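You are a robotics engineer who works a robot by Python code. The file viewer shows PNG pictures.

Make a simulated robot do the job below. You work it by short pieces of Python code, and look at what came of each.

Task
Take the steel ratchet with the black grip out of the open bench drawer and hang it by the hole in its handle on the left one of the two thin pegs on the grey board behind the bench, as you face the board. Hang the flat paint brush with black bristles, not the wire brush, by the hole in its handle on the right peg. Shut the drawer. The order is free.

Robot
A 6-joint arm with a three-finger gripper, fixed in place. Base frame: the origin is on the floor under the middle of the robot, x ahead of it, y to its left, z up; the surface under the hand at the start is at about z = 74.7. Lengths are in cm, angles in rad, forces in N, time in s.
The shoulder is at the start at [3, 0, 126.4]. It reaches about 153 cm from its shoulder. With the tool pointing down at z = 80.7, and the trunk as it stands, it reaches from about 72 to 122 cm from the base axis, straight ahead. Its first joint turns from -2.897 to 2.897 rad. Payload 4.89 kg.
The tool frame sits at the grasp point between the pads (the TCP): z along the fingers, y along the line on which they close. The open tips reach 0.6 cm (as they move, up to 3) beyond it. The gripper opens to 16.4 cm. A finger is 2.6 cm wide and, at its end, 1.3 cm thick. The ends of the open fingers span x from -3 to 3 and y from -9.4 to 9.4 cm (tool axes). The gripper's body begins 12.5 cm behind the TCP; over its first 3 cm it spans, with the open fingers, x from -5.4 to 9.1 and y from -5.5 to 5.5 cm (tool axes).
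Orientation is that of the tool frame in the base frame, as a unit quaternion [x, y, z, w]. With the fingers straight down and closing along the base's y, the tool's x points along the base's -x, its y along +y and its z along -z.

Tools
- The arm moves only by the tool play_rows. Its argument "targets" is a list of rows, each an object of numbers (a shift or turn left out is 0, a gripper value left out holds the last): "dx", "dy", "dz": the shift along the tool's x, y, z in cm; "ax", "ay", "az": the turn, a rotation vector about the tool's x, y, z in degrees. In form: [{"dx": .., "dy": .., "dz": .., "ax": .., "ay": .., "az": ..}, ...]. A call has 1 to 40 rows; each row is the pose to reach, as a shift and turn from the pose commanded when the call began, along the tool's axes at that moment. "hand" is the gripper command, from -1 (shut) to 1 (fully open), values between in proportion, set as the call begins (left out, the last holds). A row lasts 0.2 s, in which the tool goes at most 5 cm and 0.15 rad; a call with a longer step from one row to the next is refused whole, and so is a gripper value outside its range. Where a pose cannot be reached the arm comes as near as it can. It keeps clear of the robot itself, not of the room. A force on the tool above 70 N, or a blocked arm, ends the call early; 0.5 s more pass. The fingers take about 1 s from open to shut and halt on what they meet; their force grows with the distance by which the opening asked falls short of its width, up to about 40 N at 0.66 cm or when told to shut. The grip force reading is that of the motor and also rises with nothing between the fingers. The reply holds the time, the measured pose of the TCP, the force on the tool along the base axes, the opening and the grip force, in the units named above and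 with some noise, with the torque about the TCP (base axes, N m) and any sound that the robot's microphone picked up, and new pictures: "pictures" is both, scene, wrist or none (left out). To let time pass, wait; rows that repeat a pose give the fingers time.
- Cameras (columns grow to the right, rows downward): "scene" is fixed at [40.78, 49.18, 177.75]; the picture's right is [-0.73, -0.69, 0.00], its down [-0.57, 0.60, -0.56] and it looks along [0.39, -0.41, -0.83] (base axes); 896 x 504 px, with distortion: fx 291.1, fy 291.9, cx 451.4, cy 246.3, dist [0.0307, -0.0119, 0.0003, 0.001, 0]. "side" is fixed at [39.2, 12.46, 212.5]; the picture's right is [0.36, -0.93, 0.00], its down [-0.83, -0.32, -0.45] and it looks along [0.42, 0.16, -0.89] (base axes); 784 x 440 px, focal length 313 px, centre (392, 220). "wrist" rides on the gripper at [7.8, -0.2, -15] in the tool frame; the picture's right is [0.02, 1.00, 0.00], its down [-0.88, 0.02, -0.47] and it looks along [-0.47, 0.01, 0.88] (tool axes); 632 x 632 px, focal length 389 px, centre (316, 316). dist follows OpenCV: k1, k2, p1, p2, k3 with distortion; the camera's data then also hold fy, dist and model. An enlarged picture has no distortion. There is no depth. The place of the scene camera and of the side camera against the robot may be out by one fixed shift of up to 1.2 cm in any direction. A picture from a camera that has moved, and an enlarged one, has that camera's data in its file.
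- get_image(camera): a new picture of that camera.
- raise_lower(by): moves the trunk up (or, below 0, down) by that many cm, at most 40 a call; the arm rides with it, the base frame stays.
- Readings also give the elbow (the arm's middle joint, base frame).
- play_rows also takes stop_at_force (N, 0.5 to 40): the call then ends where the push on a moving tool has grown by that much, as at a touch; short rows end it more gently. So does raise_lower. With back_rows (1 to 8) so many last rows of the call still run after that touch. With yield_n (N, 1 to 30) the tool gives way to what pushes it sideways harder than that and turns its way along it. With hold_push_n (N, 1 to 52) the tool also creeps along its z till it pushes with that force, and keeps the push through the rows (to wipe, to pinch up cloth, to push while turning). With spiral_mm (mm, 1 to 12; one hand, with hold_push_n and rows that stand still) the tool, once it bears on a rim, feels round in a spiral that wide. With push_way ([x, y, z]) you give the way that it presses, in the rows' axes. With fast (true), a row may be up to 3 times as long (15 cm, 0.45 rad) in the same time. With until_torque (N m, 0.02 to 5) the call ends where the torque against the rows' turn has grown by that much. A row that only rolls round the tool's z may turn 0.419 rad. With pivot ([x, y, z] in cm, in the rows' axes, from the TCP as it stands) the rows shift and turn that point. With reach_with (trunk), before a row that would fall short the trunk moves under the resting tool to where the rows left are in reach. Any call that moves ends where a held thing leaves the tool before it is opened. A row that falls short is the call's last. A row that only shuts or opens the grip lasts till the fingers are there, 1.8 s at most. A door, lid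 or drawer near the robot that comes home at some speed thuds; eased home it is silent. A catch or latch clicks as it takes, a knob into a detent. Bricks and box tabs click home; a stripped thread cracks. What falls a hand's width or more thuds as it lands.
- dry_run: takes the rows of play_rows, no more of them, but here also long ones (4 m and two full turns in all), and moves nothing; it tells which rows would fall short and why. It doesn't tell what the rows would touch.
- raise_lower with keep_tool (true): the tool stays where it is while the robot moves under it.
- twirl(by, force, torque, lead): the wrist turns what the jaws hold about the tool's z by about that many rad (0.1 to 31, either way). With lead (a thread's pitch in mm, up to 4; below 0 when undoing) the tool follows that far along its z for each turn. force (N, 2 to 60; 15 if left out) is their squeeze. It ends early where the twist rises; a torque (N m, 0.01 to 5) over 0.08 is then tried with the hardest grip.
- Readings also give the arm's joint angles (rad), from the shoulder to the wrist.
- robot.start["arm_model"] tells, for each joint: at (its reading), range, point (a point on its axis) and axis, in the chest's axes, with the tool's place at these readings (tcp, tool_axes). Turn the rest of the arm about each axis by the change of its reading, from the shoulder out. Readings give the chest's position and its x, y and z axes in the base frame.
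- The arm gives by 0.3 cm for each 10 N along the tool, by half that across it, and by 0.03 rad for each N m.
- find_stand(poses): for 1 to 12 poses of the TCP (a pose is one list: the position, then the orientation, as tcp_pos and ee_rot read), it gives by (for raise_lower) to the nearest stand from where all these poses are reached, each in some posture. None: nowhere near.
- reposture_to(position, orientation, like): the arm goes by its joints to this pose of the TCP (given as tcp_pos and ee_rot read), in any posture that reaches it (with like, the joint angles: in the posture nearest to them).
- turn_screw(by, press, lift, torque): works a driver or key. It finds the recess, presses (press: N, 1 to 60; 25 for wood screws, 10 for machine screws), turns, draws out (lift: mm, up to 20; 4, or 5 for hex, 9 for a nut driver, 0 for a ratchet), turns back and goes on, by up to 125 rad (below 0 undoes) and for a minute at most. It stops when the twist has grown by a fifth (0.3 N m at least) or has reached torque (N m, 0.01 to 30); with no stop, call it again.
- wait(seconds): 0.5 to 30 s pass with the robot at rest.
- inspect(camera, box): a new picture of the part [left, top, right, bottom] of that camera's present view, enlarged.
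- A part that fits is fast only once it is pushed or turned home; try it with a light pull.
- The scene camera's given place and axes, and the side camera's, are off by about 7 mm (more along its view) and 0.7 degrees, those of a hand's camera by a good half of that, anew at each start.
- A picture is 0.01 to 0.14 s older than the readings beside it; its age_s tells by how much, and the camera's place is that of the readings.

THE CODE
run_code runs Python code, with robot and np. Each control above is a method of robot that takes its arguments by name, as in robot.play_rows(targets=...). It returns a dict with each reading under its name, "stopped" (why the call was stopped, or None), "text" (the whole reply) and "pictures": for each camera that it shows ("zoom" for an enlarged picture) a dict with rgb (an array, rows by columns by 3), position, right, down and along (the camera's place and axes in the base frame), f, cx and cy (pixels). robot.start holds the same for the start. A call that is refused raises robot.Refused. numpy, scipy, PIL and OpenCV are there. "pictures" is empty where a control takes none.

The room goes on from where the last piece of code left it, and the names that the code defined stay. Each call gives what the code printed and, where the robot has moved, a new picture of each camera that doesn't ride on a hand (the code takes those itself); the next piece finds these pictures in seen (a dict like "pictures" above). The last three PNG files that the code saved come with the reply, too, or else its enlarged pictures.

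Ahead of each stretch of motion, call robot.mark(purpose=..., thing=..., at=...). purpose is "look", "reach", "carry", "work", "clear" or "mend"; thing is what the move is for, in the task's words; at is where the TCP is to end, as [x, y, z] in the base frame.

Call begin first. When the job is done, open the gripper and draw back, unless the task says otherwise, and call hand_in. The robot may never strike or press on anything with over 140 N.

Request:
begin()

```text
The code runs in /workdir/runs/start0.
time_s: 0.0
tcp_pos: [58.95, -0.04, 154.28]
ee_rot: [0.0, 1.0, 0.0, 0.0]
ft_force: [0.4, -0.3, 0.9]
moment: [0.0, -0.01, 0.01]
gripper_width: 16.38
gripper_force: 0.0
joint angles: [0.003, -0.148, 0.0, 1.588, 0.0, 1.571, -0.003]
elbow: [-5.9, -0.09, 185.03]
trunk travel left (down, up): [-31.1, 7.9]
chest position: [-0.05, -0.01, 126.32]
chest axes: [[1.0, 0.0, 0.0], [0.0, 1.0, 0.0], [0.0, 0.0, 1.0]]
at 0 s; pictures: scene, side
```

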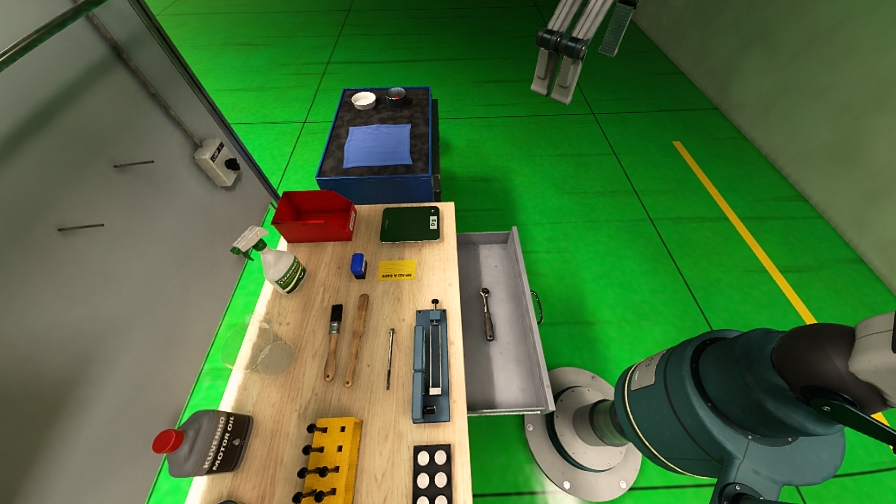

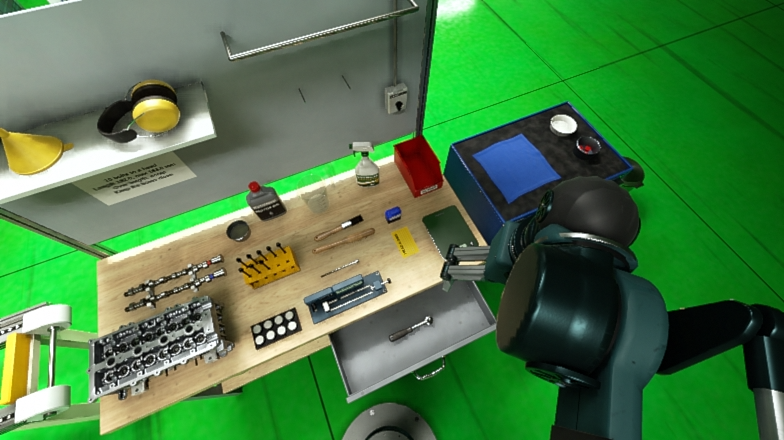

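```python
import pprint
print({k:(v if k!='pictures' else list(v)) for k,v in robot.start.items()})
from PIL import Image
def save(p,name):
    Image.fromarray(p['rgb']).save(name)
Z={}
def insp(cam,box,name):
    r=robot.inspect(camera=cam,box=box)
    p=r['pictures']['zoom']; Z[name]=p; save(p,name+'.png')
    print(name,{k:v for k,v in p.items() if k!='rgb'},p['rgb'].shape)
    return p
insp('scene',[450,270,530,350],'sc_r')
insp('side',[375,295,445,365],'sd_r')
r=robot.get_image(camera='wrist'); save(r['pictures']['wrist'],'w0.png'); Z['w0']=r['pictures']['wrist']
print({k:v for k,v in Z['w0'].items() if k!='rgb'})
```

```text
{'stopped': None, 'text': 'time_s: 0.0\ntcp_pos: [58.95, -0.04, 154.28]\nee_rot: [0.0, 1.0, 0.0, 0.0]\nft_force: [0.4, -0.3, 0.9]\nmoment: [0.0, -0.01, 0.01]\ngripper_width: 16.38\ngripper_force: 0.0\njoint angles: [0.003, -0.148, 0.0, 1.588, 0.0, 1.571, -0.003]\nelbow: [-5.9, -0.09, 185.03]\ntrunk travel left (down, up): [-31.1, 7.9]\nchest position: [-0.05, -0.01, 126.32]\nchest axes: [[1.0, 0.0, 0.0], [0.0, 1.0, 0.0], [0.0, 0.0, 1.0]]', 'time_s': 0.0, 'tcp_pos': [58.95, -0.04, 154.28], 'ee_rot': [0.0, 1.0, 0.0, 0.0], 'ft_force': [0.4, -0.3, 0.9], 'moment': [0.0, -0.01, 0.01], 'gripper_width': 16.38, 'gripper_force': 0.0, 'joint angles': [0.003, -0.148, 0.0, 1.588, 0.0, 1.571, -0.003], 'elbow': [-5.9, -0.09, 185.03], 'trunk travel left (down, up)': [-31.1, 7.9], 'chest position': [-0.05, -0.01, 126.32], 'chest axes': [[1.0, 0.0, 0.0], [0.0, 1.0, 0.0], [0.0, 0.0, 1.0]], 'pictures': ['scene', 'wrist', 'side'], 'arm_model': {'at': [0.00279, -0.14818, 0.0, 1.58912, 0.0, 1.5708, -0.00279], 'range': [[-2.86234, 2.86234], [-0.90757, 1.46608], [0.0, 0.0], [0.48869, 2.9147], [-2.86234, 2.86234], [-2.00713, 2.00713], [-3.00197, 3.00197]], 'point': [[3.0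, 0.0, -17.8], [3.0, 0.0, 0.0], [0.38, 0.01, 17.59], [-5.75, 0.02, 58.63], [48.96, -0.13, 57.63], [58.96, -0.16, 57.63], [58.96, -0.16, 51.13]], 'axis': [[0.0, 0.0, -1.0], [0.0, 0.0, 0.0], [0.0, 0.0, 0.0], [0.0, 0.0, 0.0], [1.0, -0.0028, 0.0], [0.0028, 1.0, -0.0001], [0.0, -0.0001, -1.0]], 'slides': [False, False, False, False, False, False, False], 'tcp': [58.96, -0.16, 27.93], 'tool_axes': [[-1.0, 0.0, 0.0], [0.0, 1.0, -0.0001], [0.0, -0.0001, -1.0]]}}
sc_r {'position': array([ 40.78,  49.18, 177.75]), 'right': array([-0.7258, -0.6879,  0.    ]), 'down': array([-0.569 ,  0.6004, -0.5619]), 'along': array([ 0.3865, -0.4078, -0.8272]), 'f': 1852.2, 'cx': 203.3, 'cy': -149.9, 'age_s': 0.029} (506, 896, 3)
sd_r {'position': array([ 39.2 ,  12.46, 212.5 ]), 'right': array([ 0.3626, -0.9319,  0.    ]), 'down': array([-0.8313, -0.3234, -0.4521]), 'along': array([ 0.4213,  0.1639, -0.892 ]), 'f': 1968.3, 'cx': 278.9, 'cy': -471.4, 'age_s': 0.021} (440, 784, 3)
{'position': array([ 51.29,  -0.32, 169.29]), 'right': array([-2.200e-02,  9.998e-01, -2.000e-04]), 'down': array([0.881 , 0.0195, 0.4726]), 'along': array([ 0.4725,  0.0103, -0.8813]), 'f': 388.7, 'cx': 316.0, 'cy': 316.0, 'age_s': 0.043}
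at 0 s; pictures: sc_r.png, sd_r.png, w0.png
```

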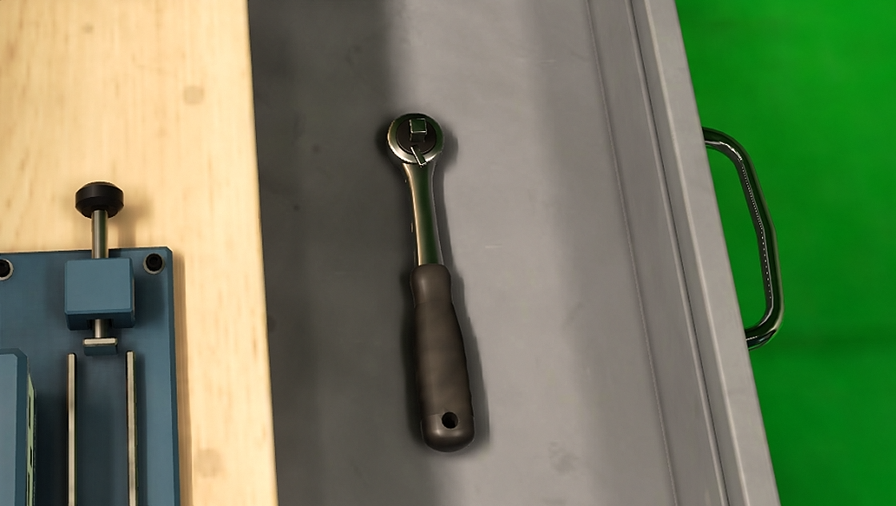

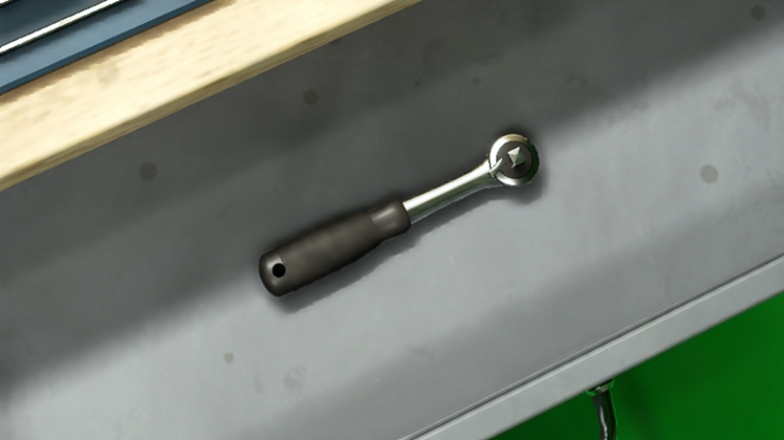

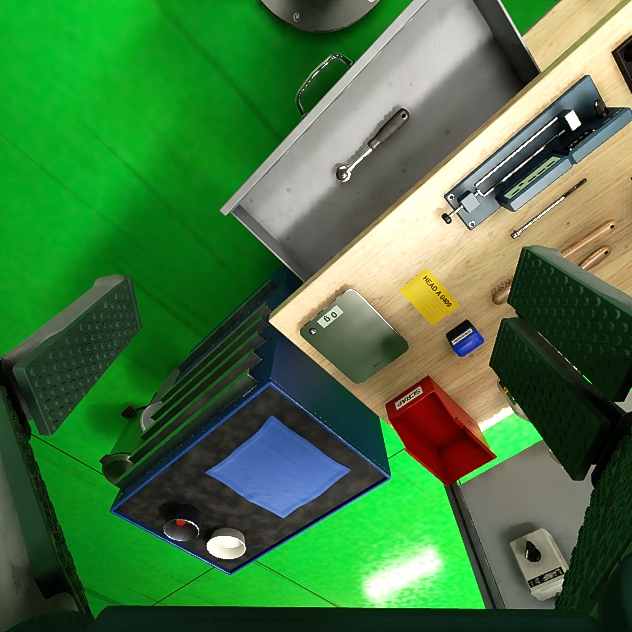

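```python
import cv2
S=robot.start['pictures']
for k in S: print(k,{a:b for a,b in S[k].items() if a!='rgb'})
def ray(p,u,v):
    if 'dist' in p:
        K=np.array([[p['f'],0,p['cx']],[0,p.get('fy',p['f']),p['cy']],[0,0,1.]])
        x,y=cv2.undistortPoints(np.array([[[u,v]]],float),K,np.array(p['dist'],float))[0,0]
    else: x,y=(u-p['cx'])/p['f'],(v-p['cy'])/p['f']
    d=np.array(p['along'])+x*np.array(p['right'])+y*np.array(p['down'])
    return np.array(p['position'],float),d/np.linalg.norm(d)
def tri(*obs):
    A=np.zeros((3,3));b=np.zeros(3);rs=[ray(*o) for o in obs]
    for o,d in rs:
        M=np.eye(3)-np.outer(d,d);A+=M;b+=M@o
    X=np.linalg.solve(A,b)
    return X,[round(float(np.linalg.norm(np.cross(X-o,d))),2) for o,d in rs]
def onz(p,u,v,z):
    o,d=ray(p,u,v);return o+d*(z-o[2])/d[2]
def proj(p,X):
    X=np.array(X,float)-np.array(p['position']);x,y,z=X@p['right'],X@p['down'],X@p['along']
    if 'dist' in p:
        K=np.array([[p['f'],0,p['cx']],[0,p.get('fy',p['f']),p['cy']],[0,0,1.]])
        return cv2.projectPoints(np.array([[x,y,z]]),np.zeros(3),np.zeros(3),K,np.array(p['dist'],float))[0].ravel()
    return np.array([p['cx']+p['f']*x/z,p['cy']+p['f']*y/z])
np.set_printoptions(precision=3,suppress=True)
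insp('scene',[45,145,175,245],'sc_p')
insp('side',[285,65,365,110],'sd_p')
insp('wrist',[320,90,425,195],'w_r')
```

```text
scene {'position': array([ 40.78,  49.18, 177.75]), 'right': array([-0.7258, -0.6879,  0.    ]), 'down': array([-0.569 ,  0.6004, -0.5619]), 'along': array([ 0.3865, -0.4078, -0.8272]), 'f': 291.1, 'cx': 451.4, 'cy': 246.3, 'fy': 291.9, 'dist': array([ 0.0307, -0.0119,  0.0003,  0.001 ,  0.    ]), 'model': 'radial', 'age_s': 0.029}
wrist {'position': array([ 51.29,  -0.32, 169.29]), 'right': array([-2.200e-02,  9.998e-01, -2.000e-04]), 'down': array([0.881 , 0.0195, 0.4726]), 'along': array([ 0.4725,  0.0103, -0.8813]), 'f': 388.7, 'cx': 316.0, 'cy': 316.0, 'age_s': 0.043}
side {'position': array([ 39.2 ,  12.46, 212.5 ]), 'right': array([ 0.3626, -0.9319,  0.    ]), 'down': array([-0.8313, -0.3234, -0.4521]), 'along': array([ 0.4213,  0.1639, -0.892 ]), 'f': 313.1, 'cx': 392.0, 'cy': 220.0, 'age_s': 0.021}
sc_p {'position': array([ 40.78,  49.18, 177.75]), 'right': array([-0.726, -0.688,  0.   ]), 'down': array([-0.569,  0.6  , -0.562]), 'along': array([ 0.387, -0.408, -0.827]), 'f': 1489.8, 'cx': 2175.3, 'cy': 512.5, 'age_s': 0.029} (506, 896, 3)
sd_p {'position': array([ 39.2 ,  12.46, 212.5 ]), 'right': array([ 0.363, -0.932,  0.   ]), 'down': array([-0.831, -0.323, -0.452]), 'along': array([ 0.421,  0.164, -0.892]), 'f': 3061.8, 'cx': 1047.1, 'cy': 1515.6, 'age_s': 0.021} (440, 784, 3)
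w_r {'position': array([ 51.29,  -0.32, 169.29]), 'right': array([-0.022,  1.   , -0.   ]), 'down': array([0.881, 0.019, 0.473]), 'along': array([ 0.472,  0.01 , -0.881]), 'f': 2339.5, 'cx': -24.1, 'cy': 1360.3, 'age_s': 0.043} (632, 632, 3)
at 0 s; pictures: sc_p.png, sd_p.png, w_r.png
```

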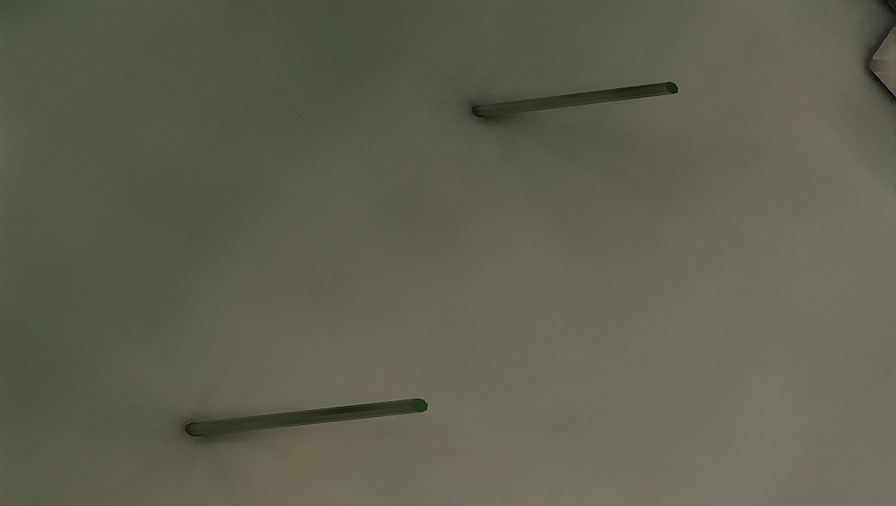

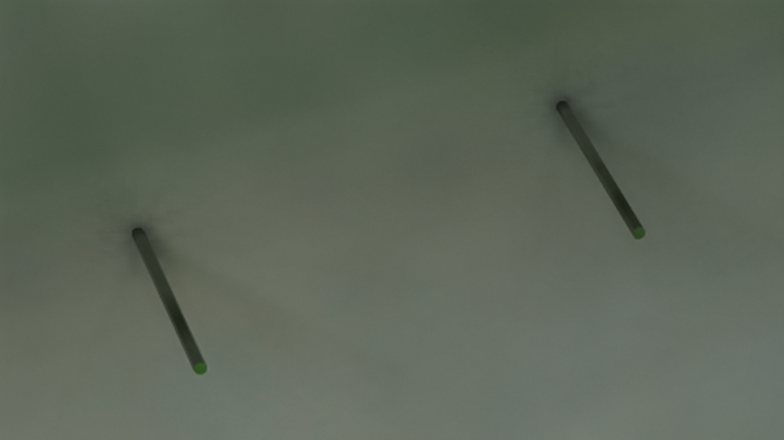

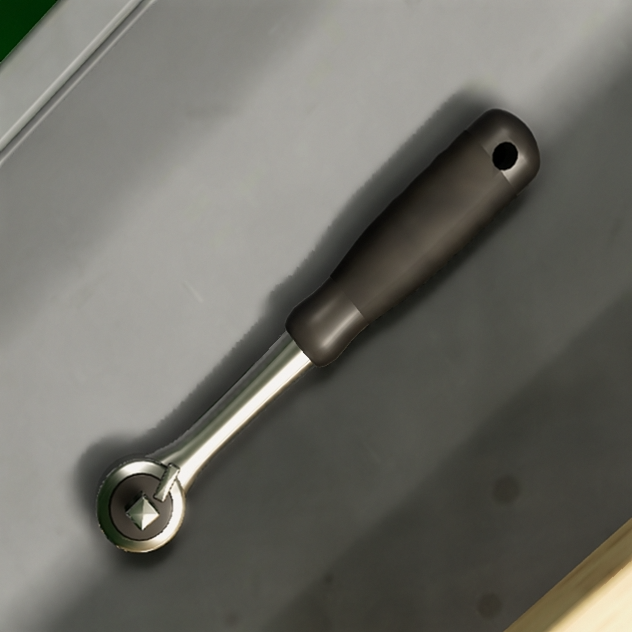

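```python
insp('scene',[300,290,390,395],'sc_b')
insp('side',[305,208,385,258],'sd_b')
insp('wrist',[520,190,630,300],'w_b')
```

```text
sc_b {'position': array([ 40.78,  49.18, 177.75]), 'right': array([-0.726, -0.688,  0.   ]), 'down': array([-0.569,  0.6  , -0.562]), 'along': array([ 0.387, -0.408, -0.827]), 'f': 1418.3, 'cx': 962.9, 'cy': -211.1, 'age_s': 0.029} (506, 896, 3)
sd_b {'position': array([ 39.2 ,  12.46, 212.5 ]), 'right': array([ 0.363, -0.932,  0.   ]), 'down': array([-0.831, -0.323, -0.452]), 'along': array([ 0.421,  0.164, -0.892]), 'f': 2755.7, 'cx': 805.6, 'cy': 105.6, 'age_s': 0.021} (440, 784, 3)
w_b {'position': array([ 51.29,  -0.32, 169.29]), 'right': array([-0.022,  1.   , -0.   ]), 'down': array([0.881, 0.019, 0.473]), 'along': array([ 0.472,  0.01 , -0.881]), 'f': 2233.2, 'cx': -1172.1, 'cy': 723.9, 'age_s': 0.043} (632, 632, 3)
at 0 s; pictures: sc_b.png, sd_b.png, w_b.png
```

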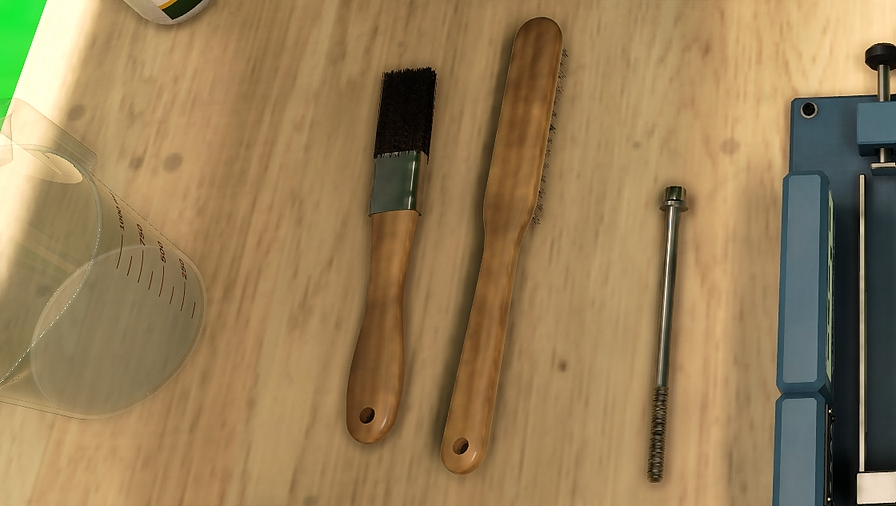

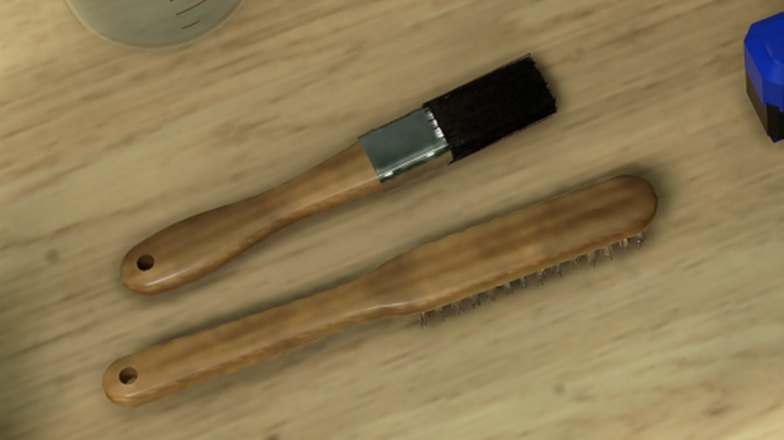

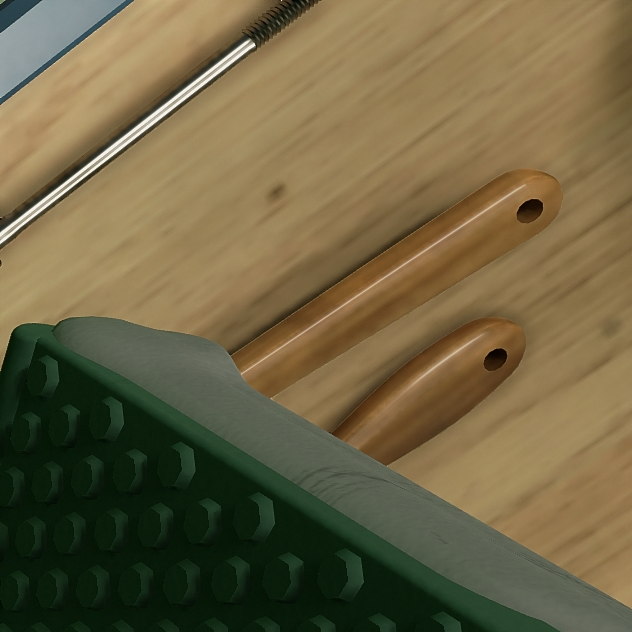

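```python
P={}
P['r_hole']=[('sc_r',450,420),('sd_r',278.5,270.5),('w_r',505,156)]
P['r_sq']=[('sc_r',418,125),('sd_r',516,156),('w_r',143,513)]
P['b_hole']=[('sc_b',367,415),('sd_b',145.5,262.5),('w_b',495.5,359.5)]
P['wb_hole']=[('sc_b',460.5,446),('sd_b',128,376),('w_b',530,210.5)]
P['pL_tip']=[('sc_p',420,405.5),('sd_p',200.5,368.5)]
P['pL_base']=[('sc_p',192,429.5),('sd_p',138,233)]
P['pR_tip']=[('sc_p',671.5,88),('sd_p',639,233)]
P['pR_base']=[('sc_p',478,111),('sd_p',562,105.5)]
P['b_fer1']=[('sc_b',371,213),('sd_b',359,138)]
P['b_fer2']=[('sc_b',416,209),('sd_b',380,180)]
P['b_end1']=[('sc_b',384,72),('sd_b',531,55)]
for k,v in P.items(): print(k,*tri(*[(Z[a],b,c) for a,b,c in v]))
insp('scene',[370,190,590,430],'sc_d')
insp('side',[320,200,520,410],'sd_d')
insp('wrist',[200,0,560,360],'w_d')
```

```text
r_hole [52.47  17.889 78.457] [0.3, 0.36, 0.09]
r_sq [64.535  5.98  79.166] [0.16, 0.42, 0.26]
b_hole [76.735 61.093 91.117] [0.46, 0.43, 0.04]
wb_hole [70.52  58.079 93.943] [0.44, 0.4, 0.04]
pL_tip [102.346  66.558 140.153] [0.2, 0.2]
pL_base [108.127  72.366 139.174] [0.17, 0.17]
pR_tip [113.193  55.828 140.217] [0.2, 0.2]
pR_base [118.972  61.553 139.259] [0.2, 0.2]
b_fer1 [86.69  54.497 90.62 ] [0.43, 0.43]
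b_fer2 [84.815 52.443 90.897] [0.5, 0.5]
b_end1 [94.303 48.655 90.075] [0.37, 0.37]
sc_d {'position': array([ 40.78,  49.18, 177.75]), 'right': array([-0.726, -0.688,  0.   ]), 'down': array([-0.569,  0.6  , -0.562]), 'along': array([ 0.387, -0.408, -0.827]), 'f': 620.3, 'cx': 388.1, 'cy': 119.4, 'age_s': 0.029} (506, 896, 3)
sd_d {'position': array([ 39.2 ,  12.46, 212.5 ]), 'right': array([ 0.363, -0.932,  0.   ]), 'down': array([-0.831, -0.323, -0.452]), 'along': array([ 0.421,  0.164, -0.892]), 'f': 656.1, 'cx': 333.3, 'cy': 41.9, 'age_s': 0.021} (440, 784, 3)
w_d {'position': array([ 51.29,  -0.32, 169.29]), 'right': array([-0.022,  1.   , -0.   ]), 'down': array([0.881, 0.019, 0.473]), 'along': array([ 0.472,  0.01 , -0.881]), 'f': 682.4, 'cx': 203.6, 'cy': 554.8, 'age_s': 0.043} (632, 632, 3)
at 0 s; pictures: sc_d.png, sd_d.png, w_d.png
```

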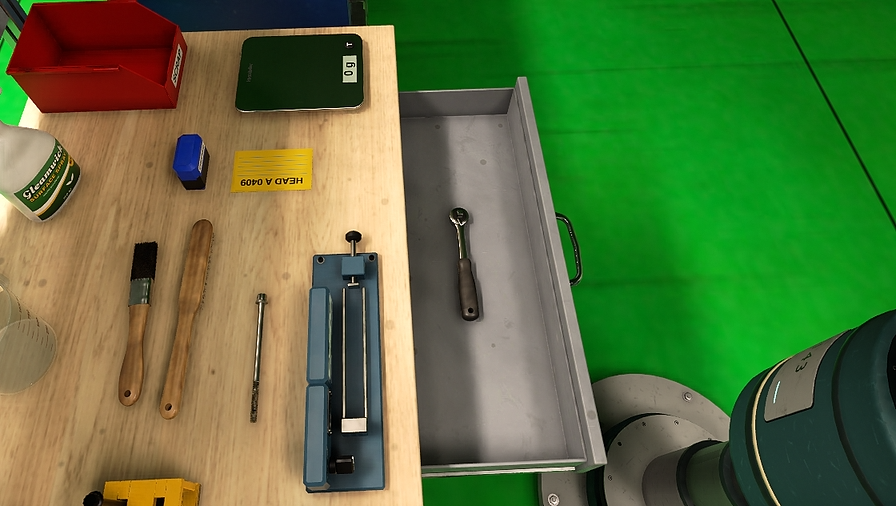

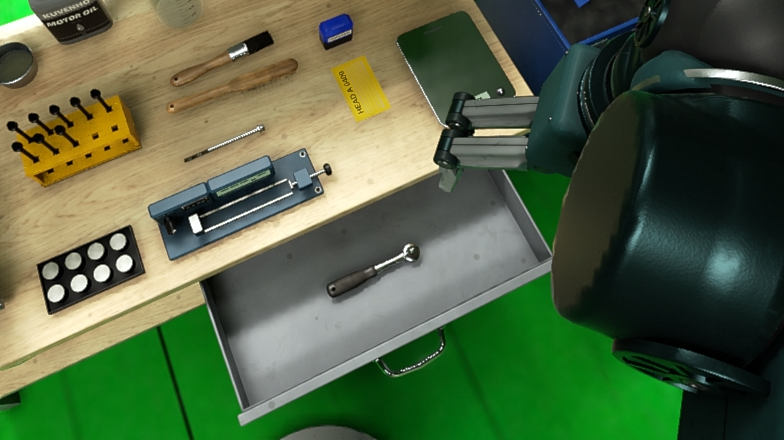

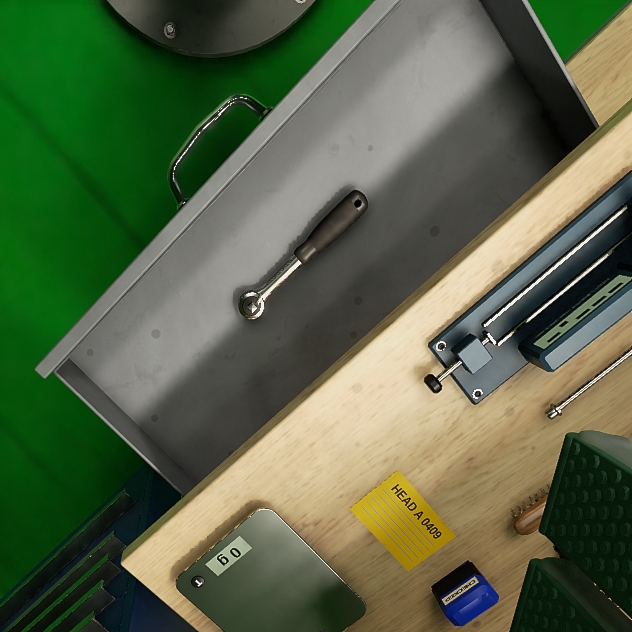

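```python
P['lab1']=[('sc_d',312,149),('sd_d',389,108),('w_d',350,509)]
P['lab2']=[('sc_d',311,189),('sd_d',358,121),('w_d',397,470)]
P['lab3']=[('sc_d',231,192),('sd_d',332,66),('w_d',456,534)]
P['lab4']=[('sc_d',236,151),('sd_d',361,54),('w_d',410,571)]
P['corner']=[('sc_d',394,26),('w_d',123,566)]
P['dr_R']=[('sc_d',527,77),('w_d',35,371)]
P['dr_L']=[('sc_d',606,464),('sd_d',241,426)]
P['h_R']=[('sc_d',556,215),('sd_d',441,330),('w_d',182,203)]
P['h_L']=[('sc_d',571,283),('sd_d',379,360),('w_d',266,112)]
n=np.array([1,1,0])/2**.5; l=np.array([-1,1,0])/2**.5; up=np.array([0,0,1.])
B=np.array([n,l,up])
for k,v in P.items():
    X,e=tri(*[(Z[a],b,c) for a,b,c in v]); print(k,X,B@X,e)
def zoom_at(cam,X,name,half,ref=None):
    p=ref if ref is not None else (S[cam] if cam!='wrist' else robot.get_image(camera='wrist')['pictures']['wrist'])
    u,v=proj(p,X); H,W=p['rgb'].shape[:2]
    hw=half*W/H
    box=[int(max(0,u-hw)),int(max(0,v-half)),int(min(W,u+hw)),int(min(H,v+half))]
    r=robot.inspect(camera=cam,box=box); q=r['pictures']['zoom']; Z[name]=q; save(q,name+'.png'); return q
X=tri((Z['sc_d'],320,259),(Z['sd_d'],302,154),(Z['w_d'],477,394))[0]
X2=tri(*[(Z[a],b,c) for a,b,c in P['lab2']])[0]
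Xm=(X+X2)/2
zoom_at('scene',Xm,'sc_t',42);zoom_at('side',Xm,'sd_t',37);zoom_at('wrist',Xm,'w_t',70);
```

```text
r_hole [52.47  17.889 78.457] [ 49.751 -24.453  78.457] [0.3, 0.36, 0.09]
r_sq [64.535  5.98  79.166] [ 49.861 -41.405  79.166] [0.16, 0.42, 0.26]
b_hole [76.735 61.093 91.117] [ 97.459 -11.06   91.117] [0.46, 0.43, 0.04]
wb_hole [70.52  58.079 93.943] [90.933 -8.797 93.943] [0.44, 0.4, 0.04]
pL_tip [102.346  66.558 140.153] [119.433 -25.306 140.153] [0.2, 0.2]
pL_base [108.127  72.366 139.174] [127.628 -25.287 139.174] [0.17, 0.17]
pR_tip [113.193  55.828 140.217] [119.516 -40.563 140.217] [0.2, 0.2]
pR_base [118.972  61.553 139.259] [127.65  -40.601 139.259] [0.2, 0.2]
b_fer1 [86.69  54.497 90.62 ] [ 99.834 -22.764  90.62 ] [0.43, 0.43]
b_fer2 [84.815 52.443 90.897] [ 97.056 -22.891  90.897] [0.5, 0.5]
b_end1 [94.303 48.655 90.075] [101.086 -32.278  90.075] [0.37, 0.37]
lab1 [86.839 19.093 90.329] [ 74.905 -47.904  90.329] [0.17, 0.37, 0.2]
lab2 [81.729 24.113 90.175] [ 74.841 -40.74   90.175] [0.31, 0.69, 0.4]
lab3 [90.714 33.203 89.985] [ 87.623 -40.666  89.985] [0.39, 0.99, 0.64]
lab4 [95.614 28.151 90.629] [ 87.515 -47.703  90.629] [0.36, 0.64, 0.3]
corner [95.328 -9.989 90.701] [ 60.343 -74.47   90.701] [0.01, 0.01]
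dr_R [ 70.906 -20.002  87.235] [ 35.995 -64.282  87.235] [0.04, 0.04]
dr_L [26.321 23.973 86.954] [35.563 -1.66  86.954] [0.25, 0.25]
h_R [52.383 -2.952 82.756] [ 34.953 -39.128  82.756] [0.96, 0.62, 0.43]
h_L [43.733  5.91  84.389] [ 35.103 -26.745  84.389] [0.81, 0.5, 0.35]
at 0 s; pictures: sc_t.png, sd_t.png, w_t.png
```

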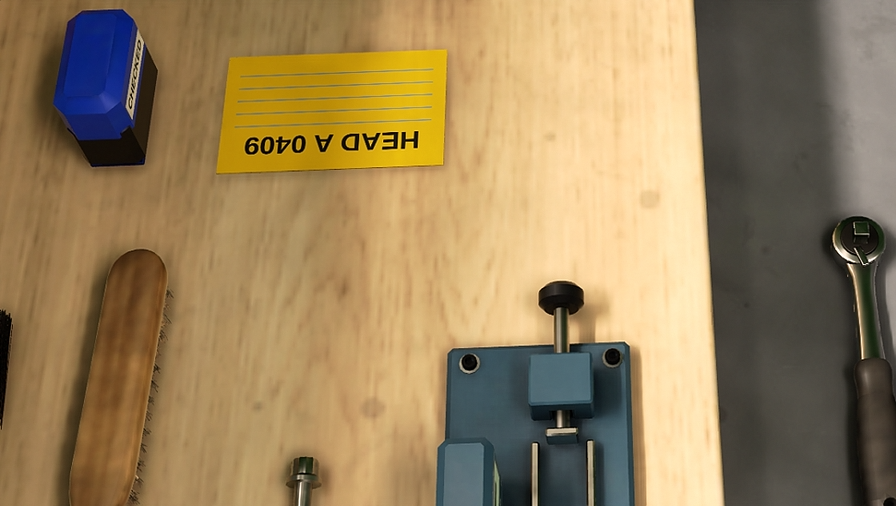

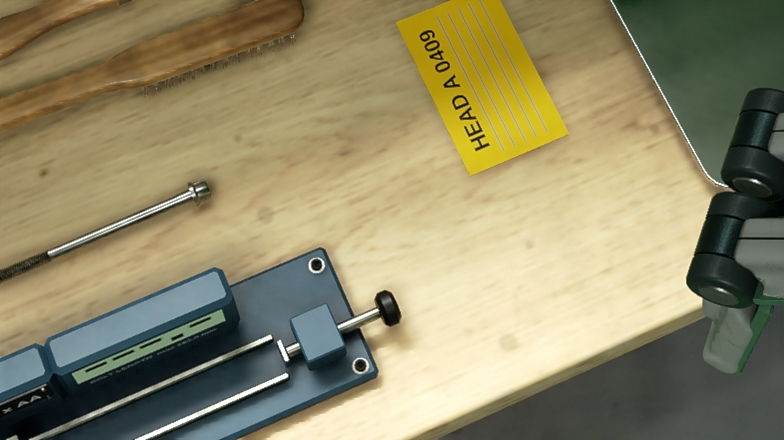

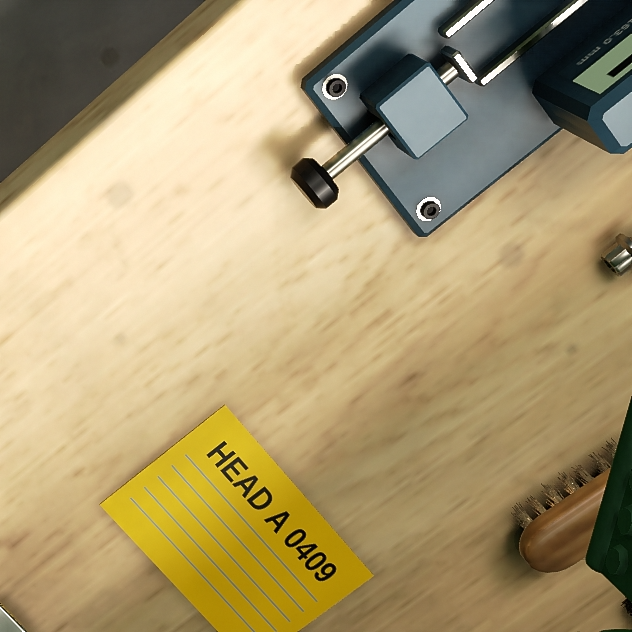

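```python
from scipy.spatial.transform import Rotation as Rot, Slerp
P['lab1']=[('sc_t',447,49.5),('sd_t',568.5,133),('w_t',100,503)]
P['lab2']=[('sc_t',443.5,164.5),('sd_t',472,175),('w_t',223.5,405)]
P['lab3']=[('sc_t',216.5,173.5),('sd_t',396.5,22.5),('w_t',374,575)]
del P['lab4']
P['s1']=[('sc_t',469.5,362),('sd_t',316.5,265),('w_t',430,210)]
P['s2']=[('sc_t',612.5,356),('sd_t',360.5,366),('w_t',335.5,87)]
def W(nn,ll,z): return nn*n+ll*l+z*up
def Rzx(z,x):
    z=np.array(z,float);z/=np.linalg.norm(z);x=np.array(x,float);x=x-z*(x@z);x/=np.linalg.norm(x)
    return Rot.from_matrix(np.array([x,np.cross(z,x),z]).T)
Rg=Rzx(-up,l)
t=np.radians(7)
Rh=Rzx(n*np.cos(t)-up*np.sin(t),up)
def pose(p,R): return [float(a) for a in list(p)+list(R.as_quat())]
poses={'rg':pose(W(49.8,-30.5,78),Rg),'hl':pose(W(124,-25.3,133.5),Rh),'hl0':pose(W(112,-25.3,135),Rh),'bg':pose(W(98,-17,92),Rg),'hr':pose(W(124,-40.6,133.5),Rh)}
for k,v in poses.items(): print(k,robot.find_stand(poses=[v])['text'])
print(robot.find_stand(poses=list(poses.values()))['text'])
for tl in (0,15,30,45):
    t=np.radians(tl)
    for nm,xx in (('-n',-n),('l',l),('n',n)):
        R=Rzx(n*np.sin(t)-up*np.cos(t),xx)
        print(tl,nm,robot.find_stand(poses=[pose(W(27,-33,85),R),pose(W(56,-33,85),R)])['text'])
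```

```text
rg by: -20.0
hl by: 0.0
hl0 by: 0.0
bg by: 0.0
hr by: 0.0
by: -20.0
0 -n by: -20.0
0 l by: -20.0
0 n by: -20.0
15 -n by: -30.0
15 l by: -30.0
15 n by: -30.0
30 -n by: None
30 l by: None
30 n by: None
45 -n by: None
45 l by: None
45 n by: None
at 0 s; pictures: scene, side
```

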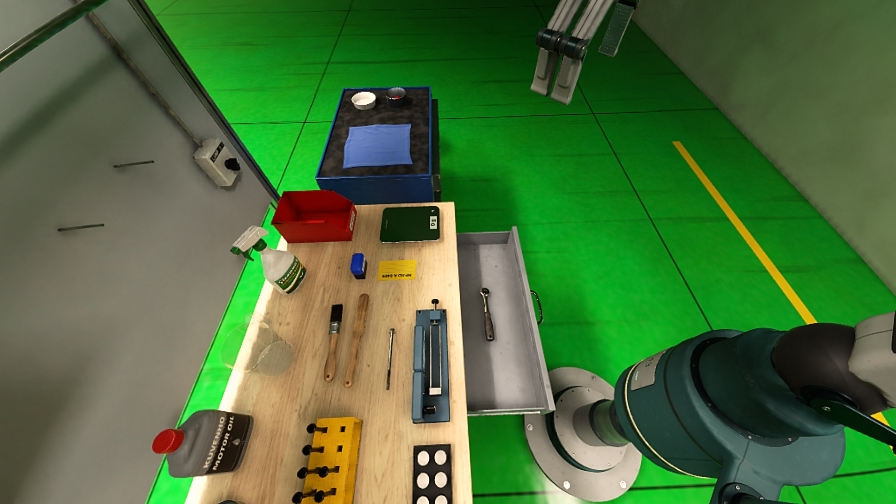

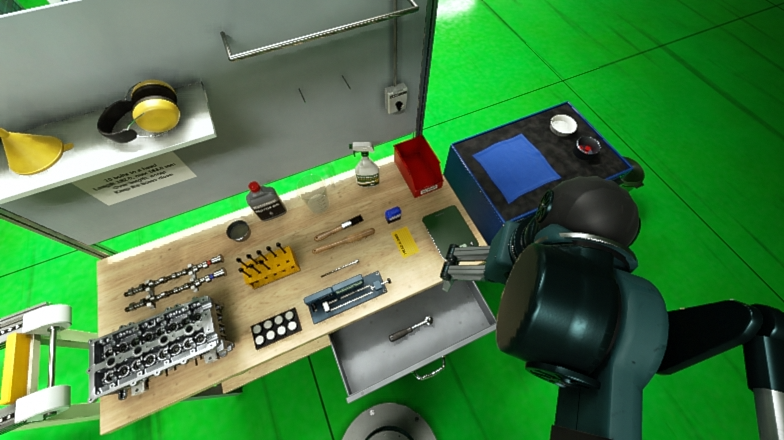

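```python
def ik(p,R,sh=106.3,prev=None):
    M=R.as_matrix(); w=np.array(p)-29.7*M[:,2]
    az=np.arctan2(w[1],w[0]-3); r=np.hypot(w[1],w[0]-3); h=w[2]-sh
    L1=59.28;L2=np.hypot(64.71,1.0); D=np.hypot(r,h)
    a=np.arccos(np.clip((L1**2+D**2-L2**2)/(2*L1*D),-1,1)); e1=np.arctan2(h,r)+a
    el=np.array([L1*np.cos(e1),L1*np.sin(e1)]); e2=np.arctan2(h-el[1],r-el[0])+np.arctan(1/64.71)
    F=Rot.from_euler('z',az)*Rot.from_euler('y',-e2)
    # tool at q5=q6=q7=0: z along +x, x along -z
    T0=Rot.from_matrix(np.array([[0,0,-1],[0,1,0],[1,0,0]]).T)
    E=(F.inv()*R*T0.inv()).as_euler('XYX')
    wr=lambda a:(a+np.pi)%(2*np.pi)-np.pi
    s=[np.array([-az,np.pi/2-e1,np.pi/2+0.0183-e2,*x]) for x in (E,[wr(E[0]+np.pi),-E[1],wr(E[2]+np.pi)])]
    if prev is None: return s
    return min(s,key=lambda q:np.abs(q-prev).sum())
print(ik([58.96,-.16,154.25],Rot.from_quat([0,1,0,0]),126.32))
for k,v in poses.items(): print(k,*ik(v[:3],Rot.from_quat(v[3:])))
p0=W(49.8,-30.5,105);p1=W(112,-25.3,135)
sl=Slerp([0,1],Rot.concatenate([Rg,Rh])); print((Rg.inv()*Rh).magnitude())
q=ik(p0,Rg)[0]
for s in np.linspace(0,1,11):
    q=ik(p0+(p1-p0)*s,sl(s),prev=q); print(round(s,1),q,B@sl(s).as_matrix()[:,2])
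```

```text
[array([ 0.003, -0.148,  1.589, -0.   ,  1.571, -0.003]), array([ 0.003, -0.148,  1.589, -3.142, -1.571,  3.139])]
rg [-0.249  0.349  2.569  0.     0.591  1.034] [-0.249  0.349  2.569 -3.142 -0.591 -2.108]
hl [-0.54   0.594  1.86   2.098  0.283  0.995] [-0.54   0.594  1.86  -1.044 -0.283 -2.146]
hl0 [-0.505  0.397  1.926  2.201  0.347  0.876] [-0.505  0.397  1.926 -0.941 -0.347 -2.265]
bg [-0.631  0.723  2.039  0.     1.12   1.417] [-0.631  0.723  2.039 -3.142 -1.12  -1.725]
hr [-0.391  0.679  1.813  1.788  0.401  1.284] [-0.391  0.679  1.813 -1.353 -0.401 -1.857]
2.025354425609686
0.0 [-0.249 -0.024  2.071 -0.     1.089  1.034] [ 0.  0. -1.]
0.1 [-0.235  0.015  2.025  0.17   1.094  1.071] [ 0.118  0.104 -0.988]
0.2 [-0.227  0.053  1.992  0.336  1.08   1.121] [ 0.246  0.19  -0.951]
0.3 [-0.228  0.088  1.968  0.5    1.044  1.177] [ 0.377  0.254 -0.891]
0.4 [-0.239  0.122  1.955  0.664  0.986  1.232] [ 0.507  0.293 -0.81 ]
0.5 [-0.259  0.156  1.948  0.832  0.906  1.28 ] [ 0.631  0.306 -0.713]
0.6 [-0.291  0.191  1.947  1.01   0.805  1.311] [ 0.743  0.293 -0.602]
0.7 [-0.333  0.23   1.948  1.207  0.69   1.315] [ 0.838  0.254 -0.483]
0.8 [-0.384  0.276  1.948  1.445  0.566  1.271] [ 0.914  0.19  -0.36 ]
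0.9 [-0.442  0.331  1.942  1.756  0.445  1.144] [ 0.966  0.104 -0.238]
1.0 [-0.505  0.397  1.926  2.201  0.347  0.876] [ 0.993  0.    -0.122]
at 0 s; pictures: none, as the robot has not moved
```

```python
st={'p':np.array(robot.start['tcp_pos']),'R':Rot.from_quat(robot.start['ee_rot']),'last':robot.start}
def show(r):
    R=Rot.from_quat(r['ee_rot']).as_matrix()
    print('stopped',r['stopped'],'| nlz',B@np.array(r['tcp_pos']),'z',B@R[:,2],'x',B@R[:,0]); print(r['text'])
def rows_from(ps,Rs):
    out=[]
    for p,R in zip(ps,Rs):
        d=st['R'].inv().apply(p-st['p']); a=np.degrees((st['R'].inv()*R).as_rotvec())
        out.append(dict(dx=float(d[0]),dy=float(d[1]),dz=float(d[2]),ax=float(a[0]),ay=float(a[1]),az=float(a[2])))
    return out
from scipy.ndimage import gaussian_filter1d
def path(wps,v=4.0,w=0.12,smooth=3.0,ease=True):
    """wps: list of (p,R); rounded corners, eased ends; v cm/row, w rad/row"""
    pts=[(st['p'],st['R'])]+[(np.array(p,float),R) for p,R in wps]
    X=[];R0=st['R'];k=v/w
    for (a,Ra),(b,Rb) in zip(pts[:-1],pts[1:]):
        L=max(np.linalg.norm(b-a),(Ra.inv()*Rb).magnitude()*k,0.1); m=max(2,int(L/0.05))
        s=np.linspace(0,1,m,endpoint=False); Rs=Slerp([0,1],Rot.concatenate([Ra,Rb]))(s)
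        X.append(np.c_[a+np.outer(s,b-a),(R0.inv()*Rs).as_rotvec()])
    X.append(np.r_[pts[-1][0],(R0.inv()*pts[-1][1]).as_rotvec()][None]); X=np.vstack(X)
    if len(wps)>1 and smooth>0:
        sg=smooth/0.05; m=min(len(X)-1,int(4*sg))
        Xp=np.vstack([2*X[0]-X[m:0:-1],X,2*X[-1]-X[-2:-m-2:-1]]); Xs=gaussian_filter1d(Xp,sg,axis=0,mode='nearest')[m:m+len(X)]; Xs[0]=X[0];Xs[-1]=X[-1];X=Xs
    d=np.diff(X,axis=0); c=np.r_[0,np.cumsum(np.maximum(np.linalg.norm(d[:,:3],axis=1)/v,np.linalg.norm(d[:,3:],axis=1)/w)+1e-9)]
    N=1
    while True:
        sp=np.array([min(1,(i+1)/3,(N-i)/3) for i in range(N)]) if ease else np.ones(N)
        if sp.sum()>=c[-1]: break
        N+=1
    u=np.cumsum(sp)/sp.sum()*c[-1]
    Y=np.array([np.interp(u,c,X[:,j]) for j in range(6)]).T
    return [y[:3] for y in Y],[R0*Rot.from_rotvec(y[3:]) for y in Y]
def go(wps,v=4.0,w=0.12,smooth=3.0,ease=True,hold=0,dry=False,**kw):
    ps,Rs=path(wps,v,w,smooth,ease); rows=rows_from(ps,Rs); rows+= [rows[-1]]*hold
    if dry: print(len(rows),robot.dry_run(targets=rows)['text']); return ps,Rs
    r=robot.play_rows(targets=rows,**kw); st['last']=r
    if r['stopped']: st['p']=np.array(r['tcp_pos']);st['R']=Rot.from_quat(r['ee_rot'])
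    else: st['p']=ps[-1];st['R']=Rs[-1]
    print(len(rows),'rows; cmd',B@st['p']); show(r); return r
def mark(purpose,thing,p): robot.mark(purpose=purpose,thing=thing,at=[round(float(a),1) for a in p])
mark('reach','steel ratchet with the black grip',W(49.8,-30.5,78))
r=robot.raise_lower(by=-20); show(r); st['p']=st['p']-20*up
r=robot.get_image(camera='wrist'); print(r.keys()); Z['w1']=r['pictures']['wrist']; save(Z['w1'],'w1.png')
zoom_at('wrist',W(49.8,-33,78),'w1_r',65,Z['w1']);zoom_at('wrist',Xm,'w1_t',90,Z['w1']);
```

```text
stopped None | nlz [ 41.571 -41.939 134.37 ] z [ 0.  0. -1.] x [-0.707  0.707  0.   ]
time_s: 3.0
tcp_pos: [59.05, -0.26, 134.37]
ee_rot: [0.0, 1.0, 0.0, 0.0]
ft_force: [0.1, -0.7, 0.1]
moment: [0.0, 0.0, 0.03]
gripper_width: 16.38
gripper_force: 0.1
joint angles: [0.003, -0.148, 0.0, 1.588, 0.0, 1.571, -0.003]
elbow: [-5.52, -0.04, 164.95]
trunk travel left (down, up): [-11.1, 27.9]
chest position: [0.11, 0.02, 106.37]
chest axes: [[1.0, 0.0, 0.0], [0.0, 1.0, 0.0], [0.0, 0.0, 1.0]]
dict_keys(['stopped', 'text', 'taken', 'pictures'])
at 3 s; pictures: scene, side, w1.png, w1_r.png, w1_t.png
```

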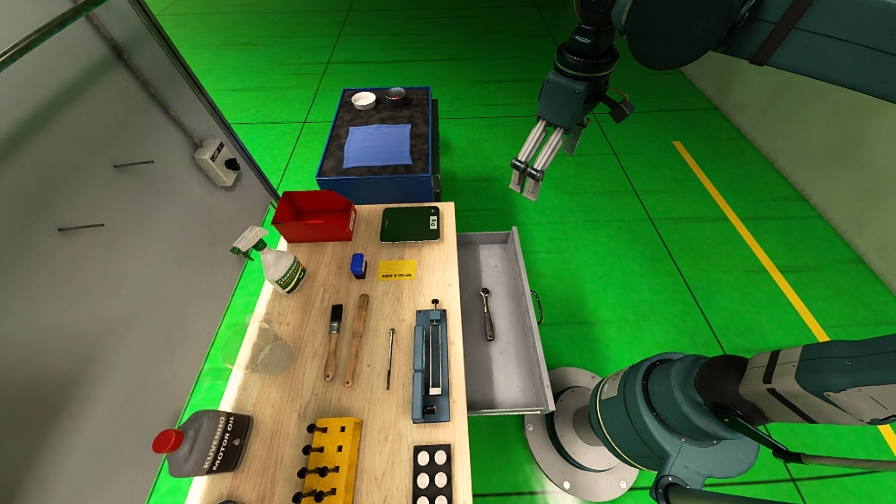

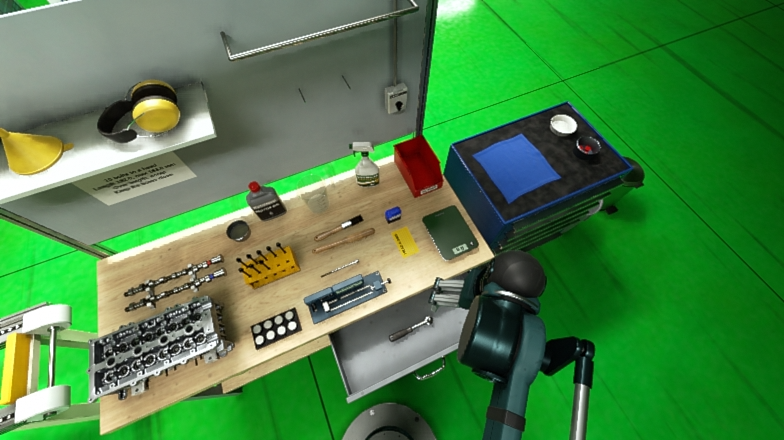

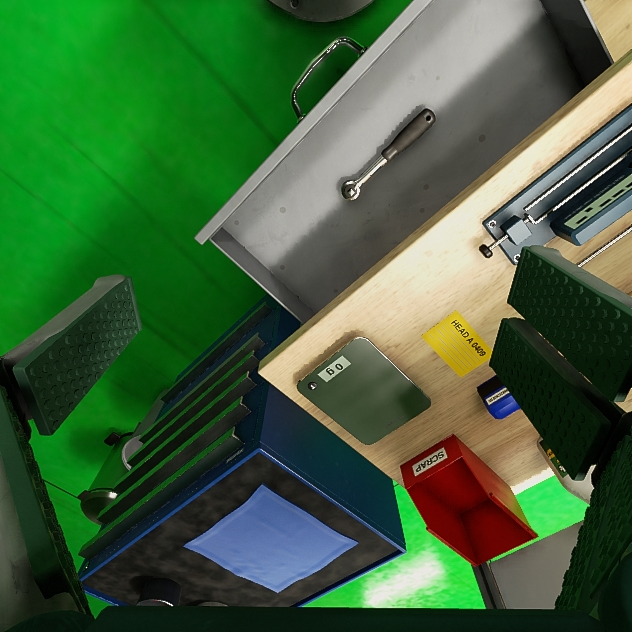

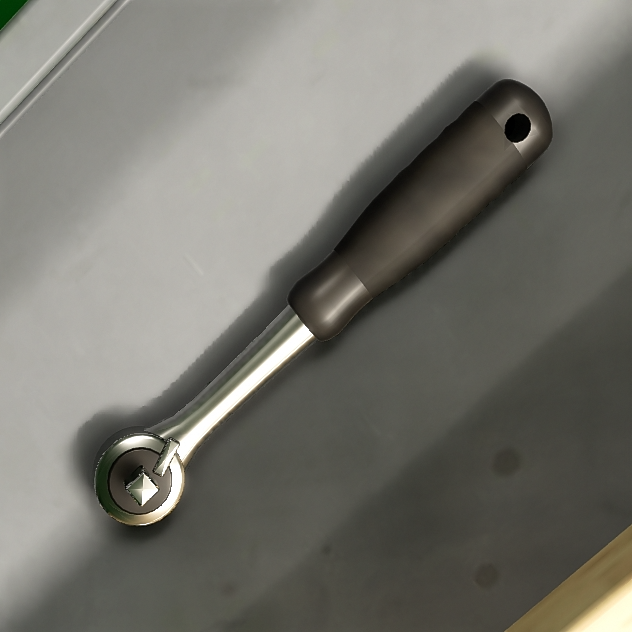

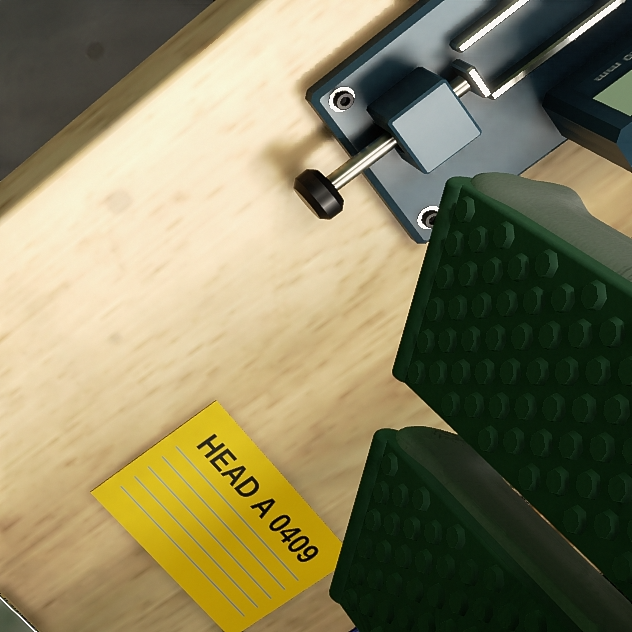

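```python
P['r_hole'].append(('w1_r',517.5,128));P['r_sq'].append(('w1_r',142,488.5))
P['lab1'].append(('w1_t',90,491.5));P['lab2'].append(('w1_t',216,401));P['s2'].append(('w1_t',344,100))
P['sp1']=[('w_r',506,489),('w1_r',506,461),('sd_r',310.5,97)]
print([robot.get_image(camera='wrist')['pictures']['wrist']['position'] for i in range(3)])
st['p']=np.array([58.96,-0.16,134.3])
wp=[(W(49.8,-30.3,90),Rg)]
go(wp,dry=True)
r=go(wp,hand=-0.35)
def wpic(name):
    Z[name]=robot.get_image(camera='wrist')['pictures']['wrist']; save(Z[name],name+'.png'); return Z[name]
wpic('w2'); zoom_at('wrist',W(49.8,-28,78),'w2_r',80,Z['w2']); zoom_at('scene',st['p']-4*up,'sc_g',45);
```

```text
[array([ 51.28,  -0.46, 149.27]), array([ 51.28,  -0.46, 149.27]), array([ 51.28,  -0.46, 149.27])]
14 every row is in reach
14 rows; cmd [ 49.8 -30.3  90. ]
stopped None | nlz [ 49.759 -30.243  90.07 ] z [-0.005 -0.004 -1.   ] x [ 0.     1.    -0.004]
time_s: 6.3
tcp_pos: [56.57, 13.8, 90.07]
ee_rot: [0.383, 0.924, -0.003, 0.001]
ft_force: [-0.2, 1.1, -0.3]
moment: [0.03, 0.0, -0.01]
gripper_width: 5.36
gripper_force: 0.1
joint angles: [-0.255, 0.227, 0.0, 2.515, -0.007, 1.571, 1.04]
elbow: [15.89, 3.27, 164.11]
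joints allow a turn about the tool's z of: [1.92, -4.014]
trunk travel left (down, up): [-11.1, 27.9]
chest position: [0.11, 0.02, 106.36]
chest axes: [[1.0, 0.0, 0.0], [0.0, 1.0, 0.0], [0.0, 0.0, 1.0]]
at 6 s; pictures: scene, side, w2.png, w2_r.png, sc_g.png
```

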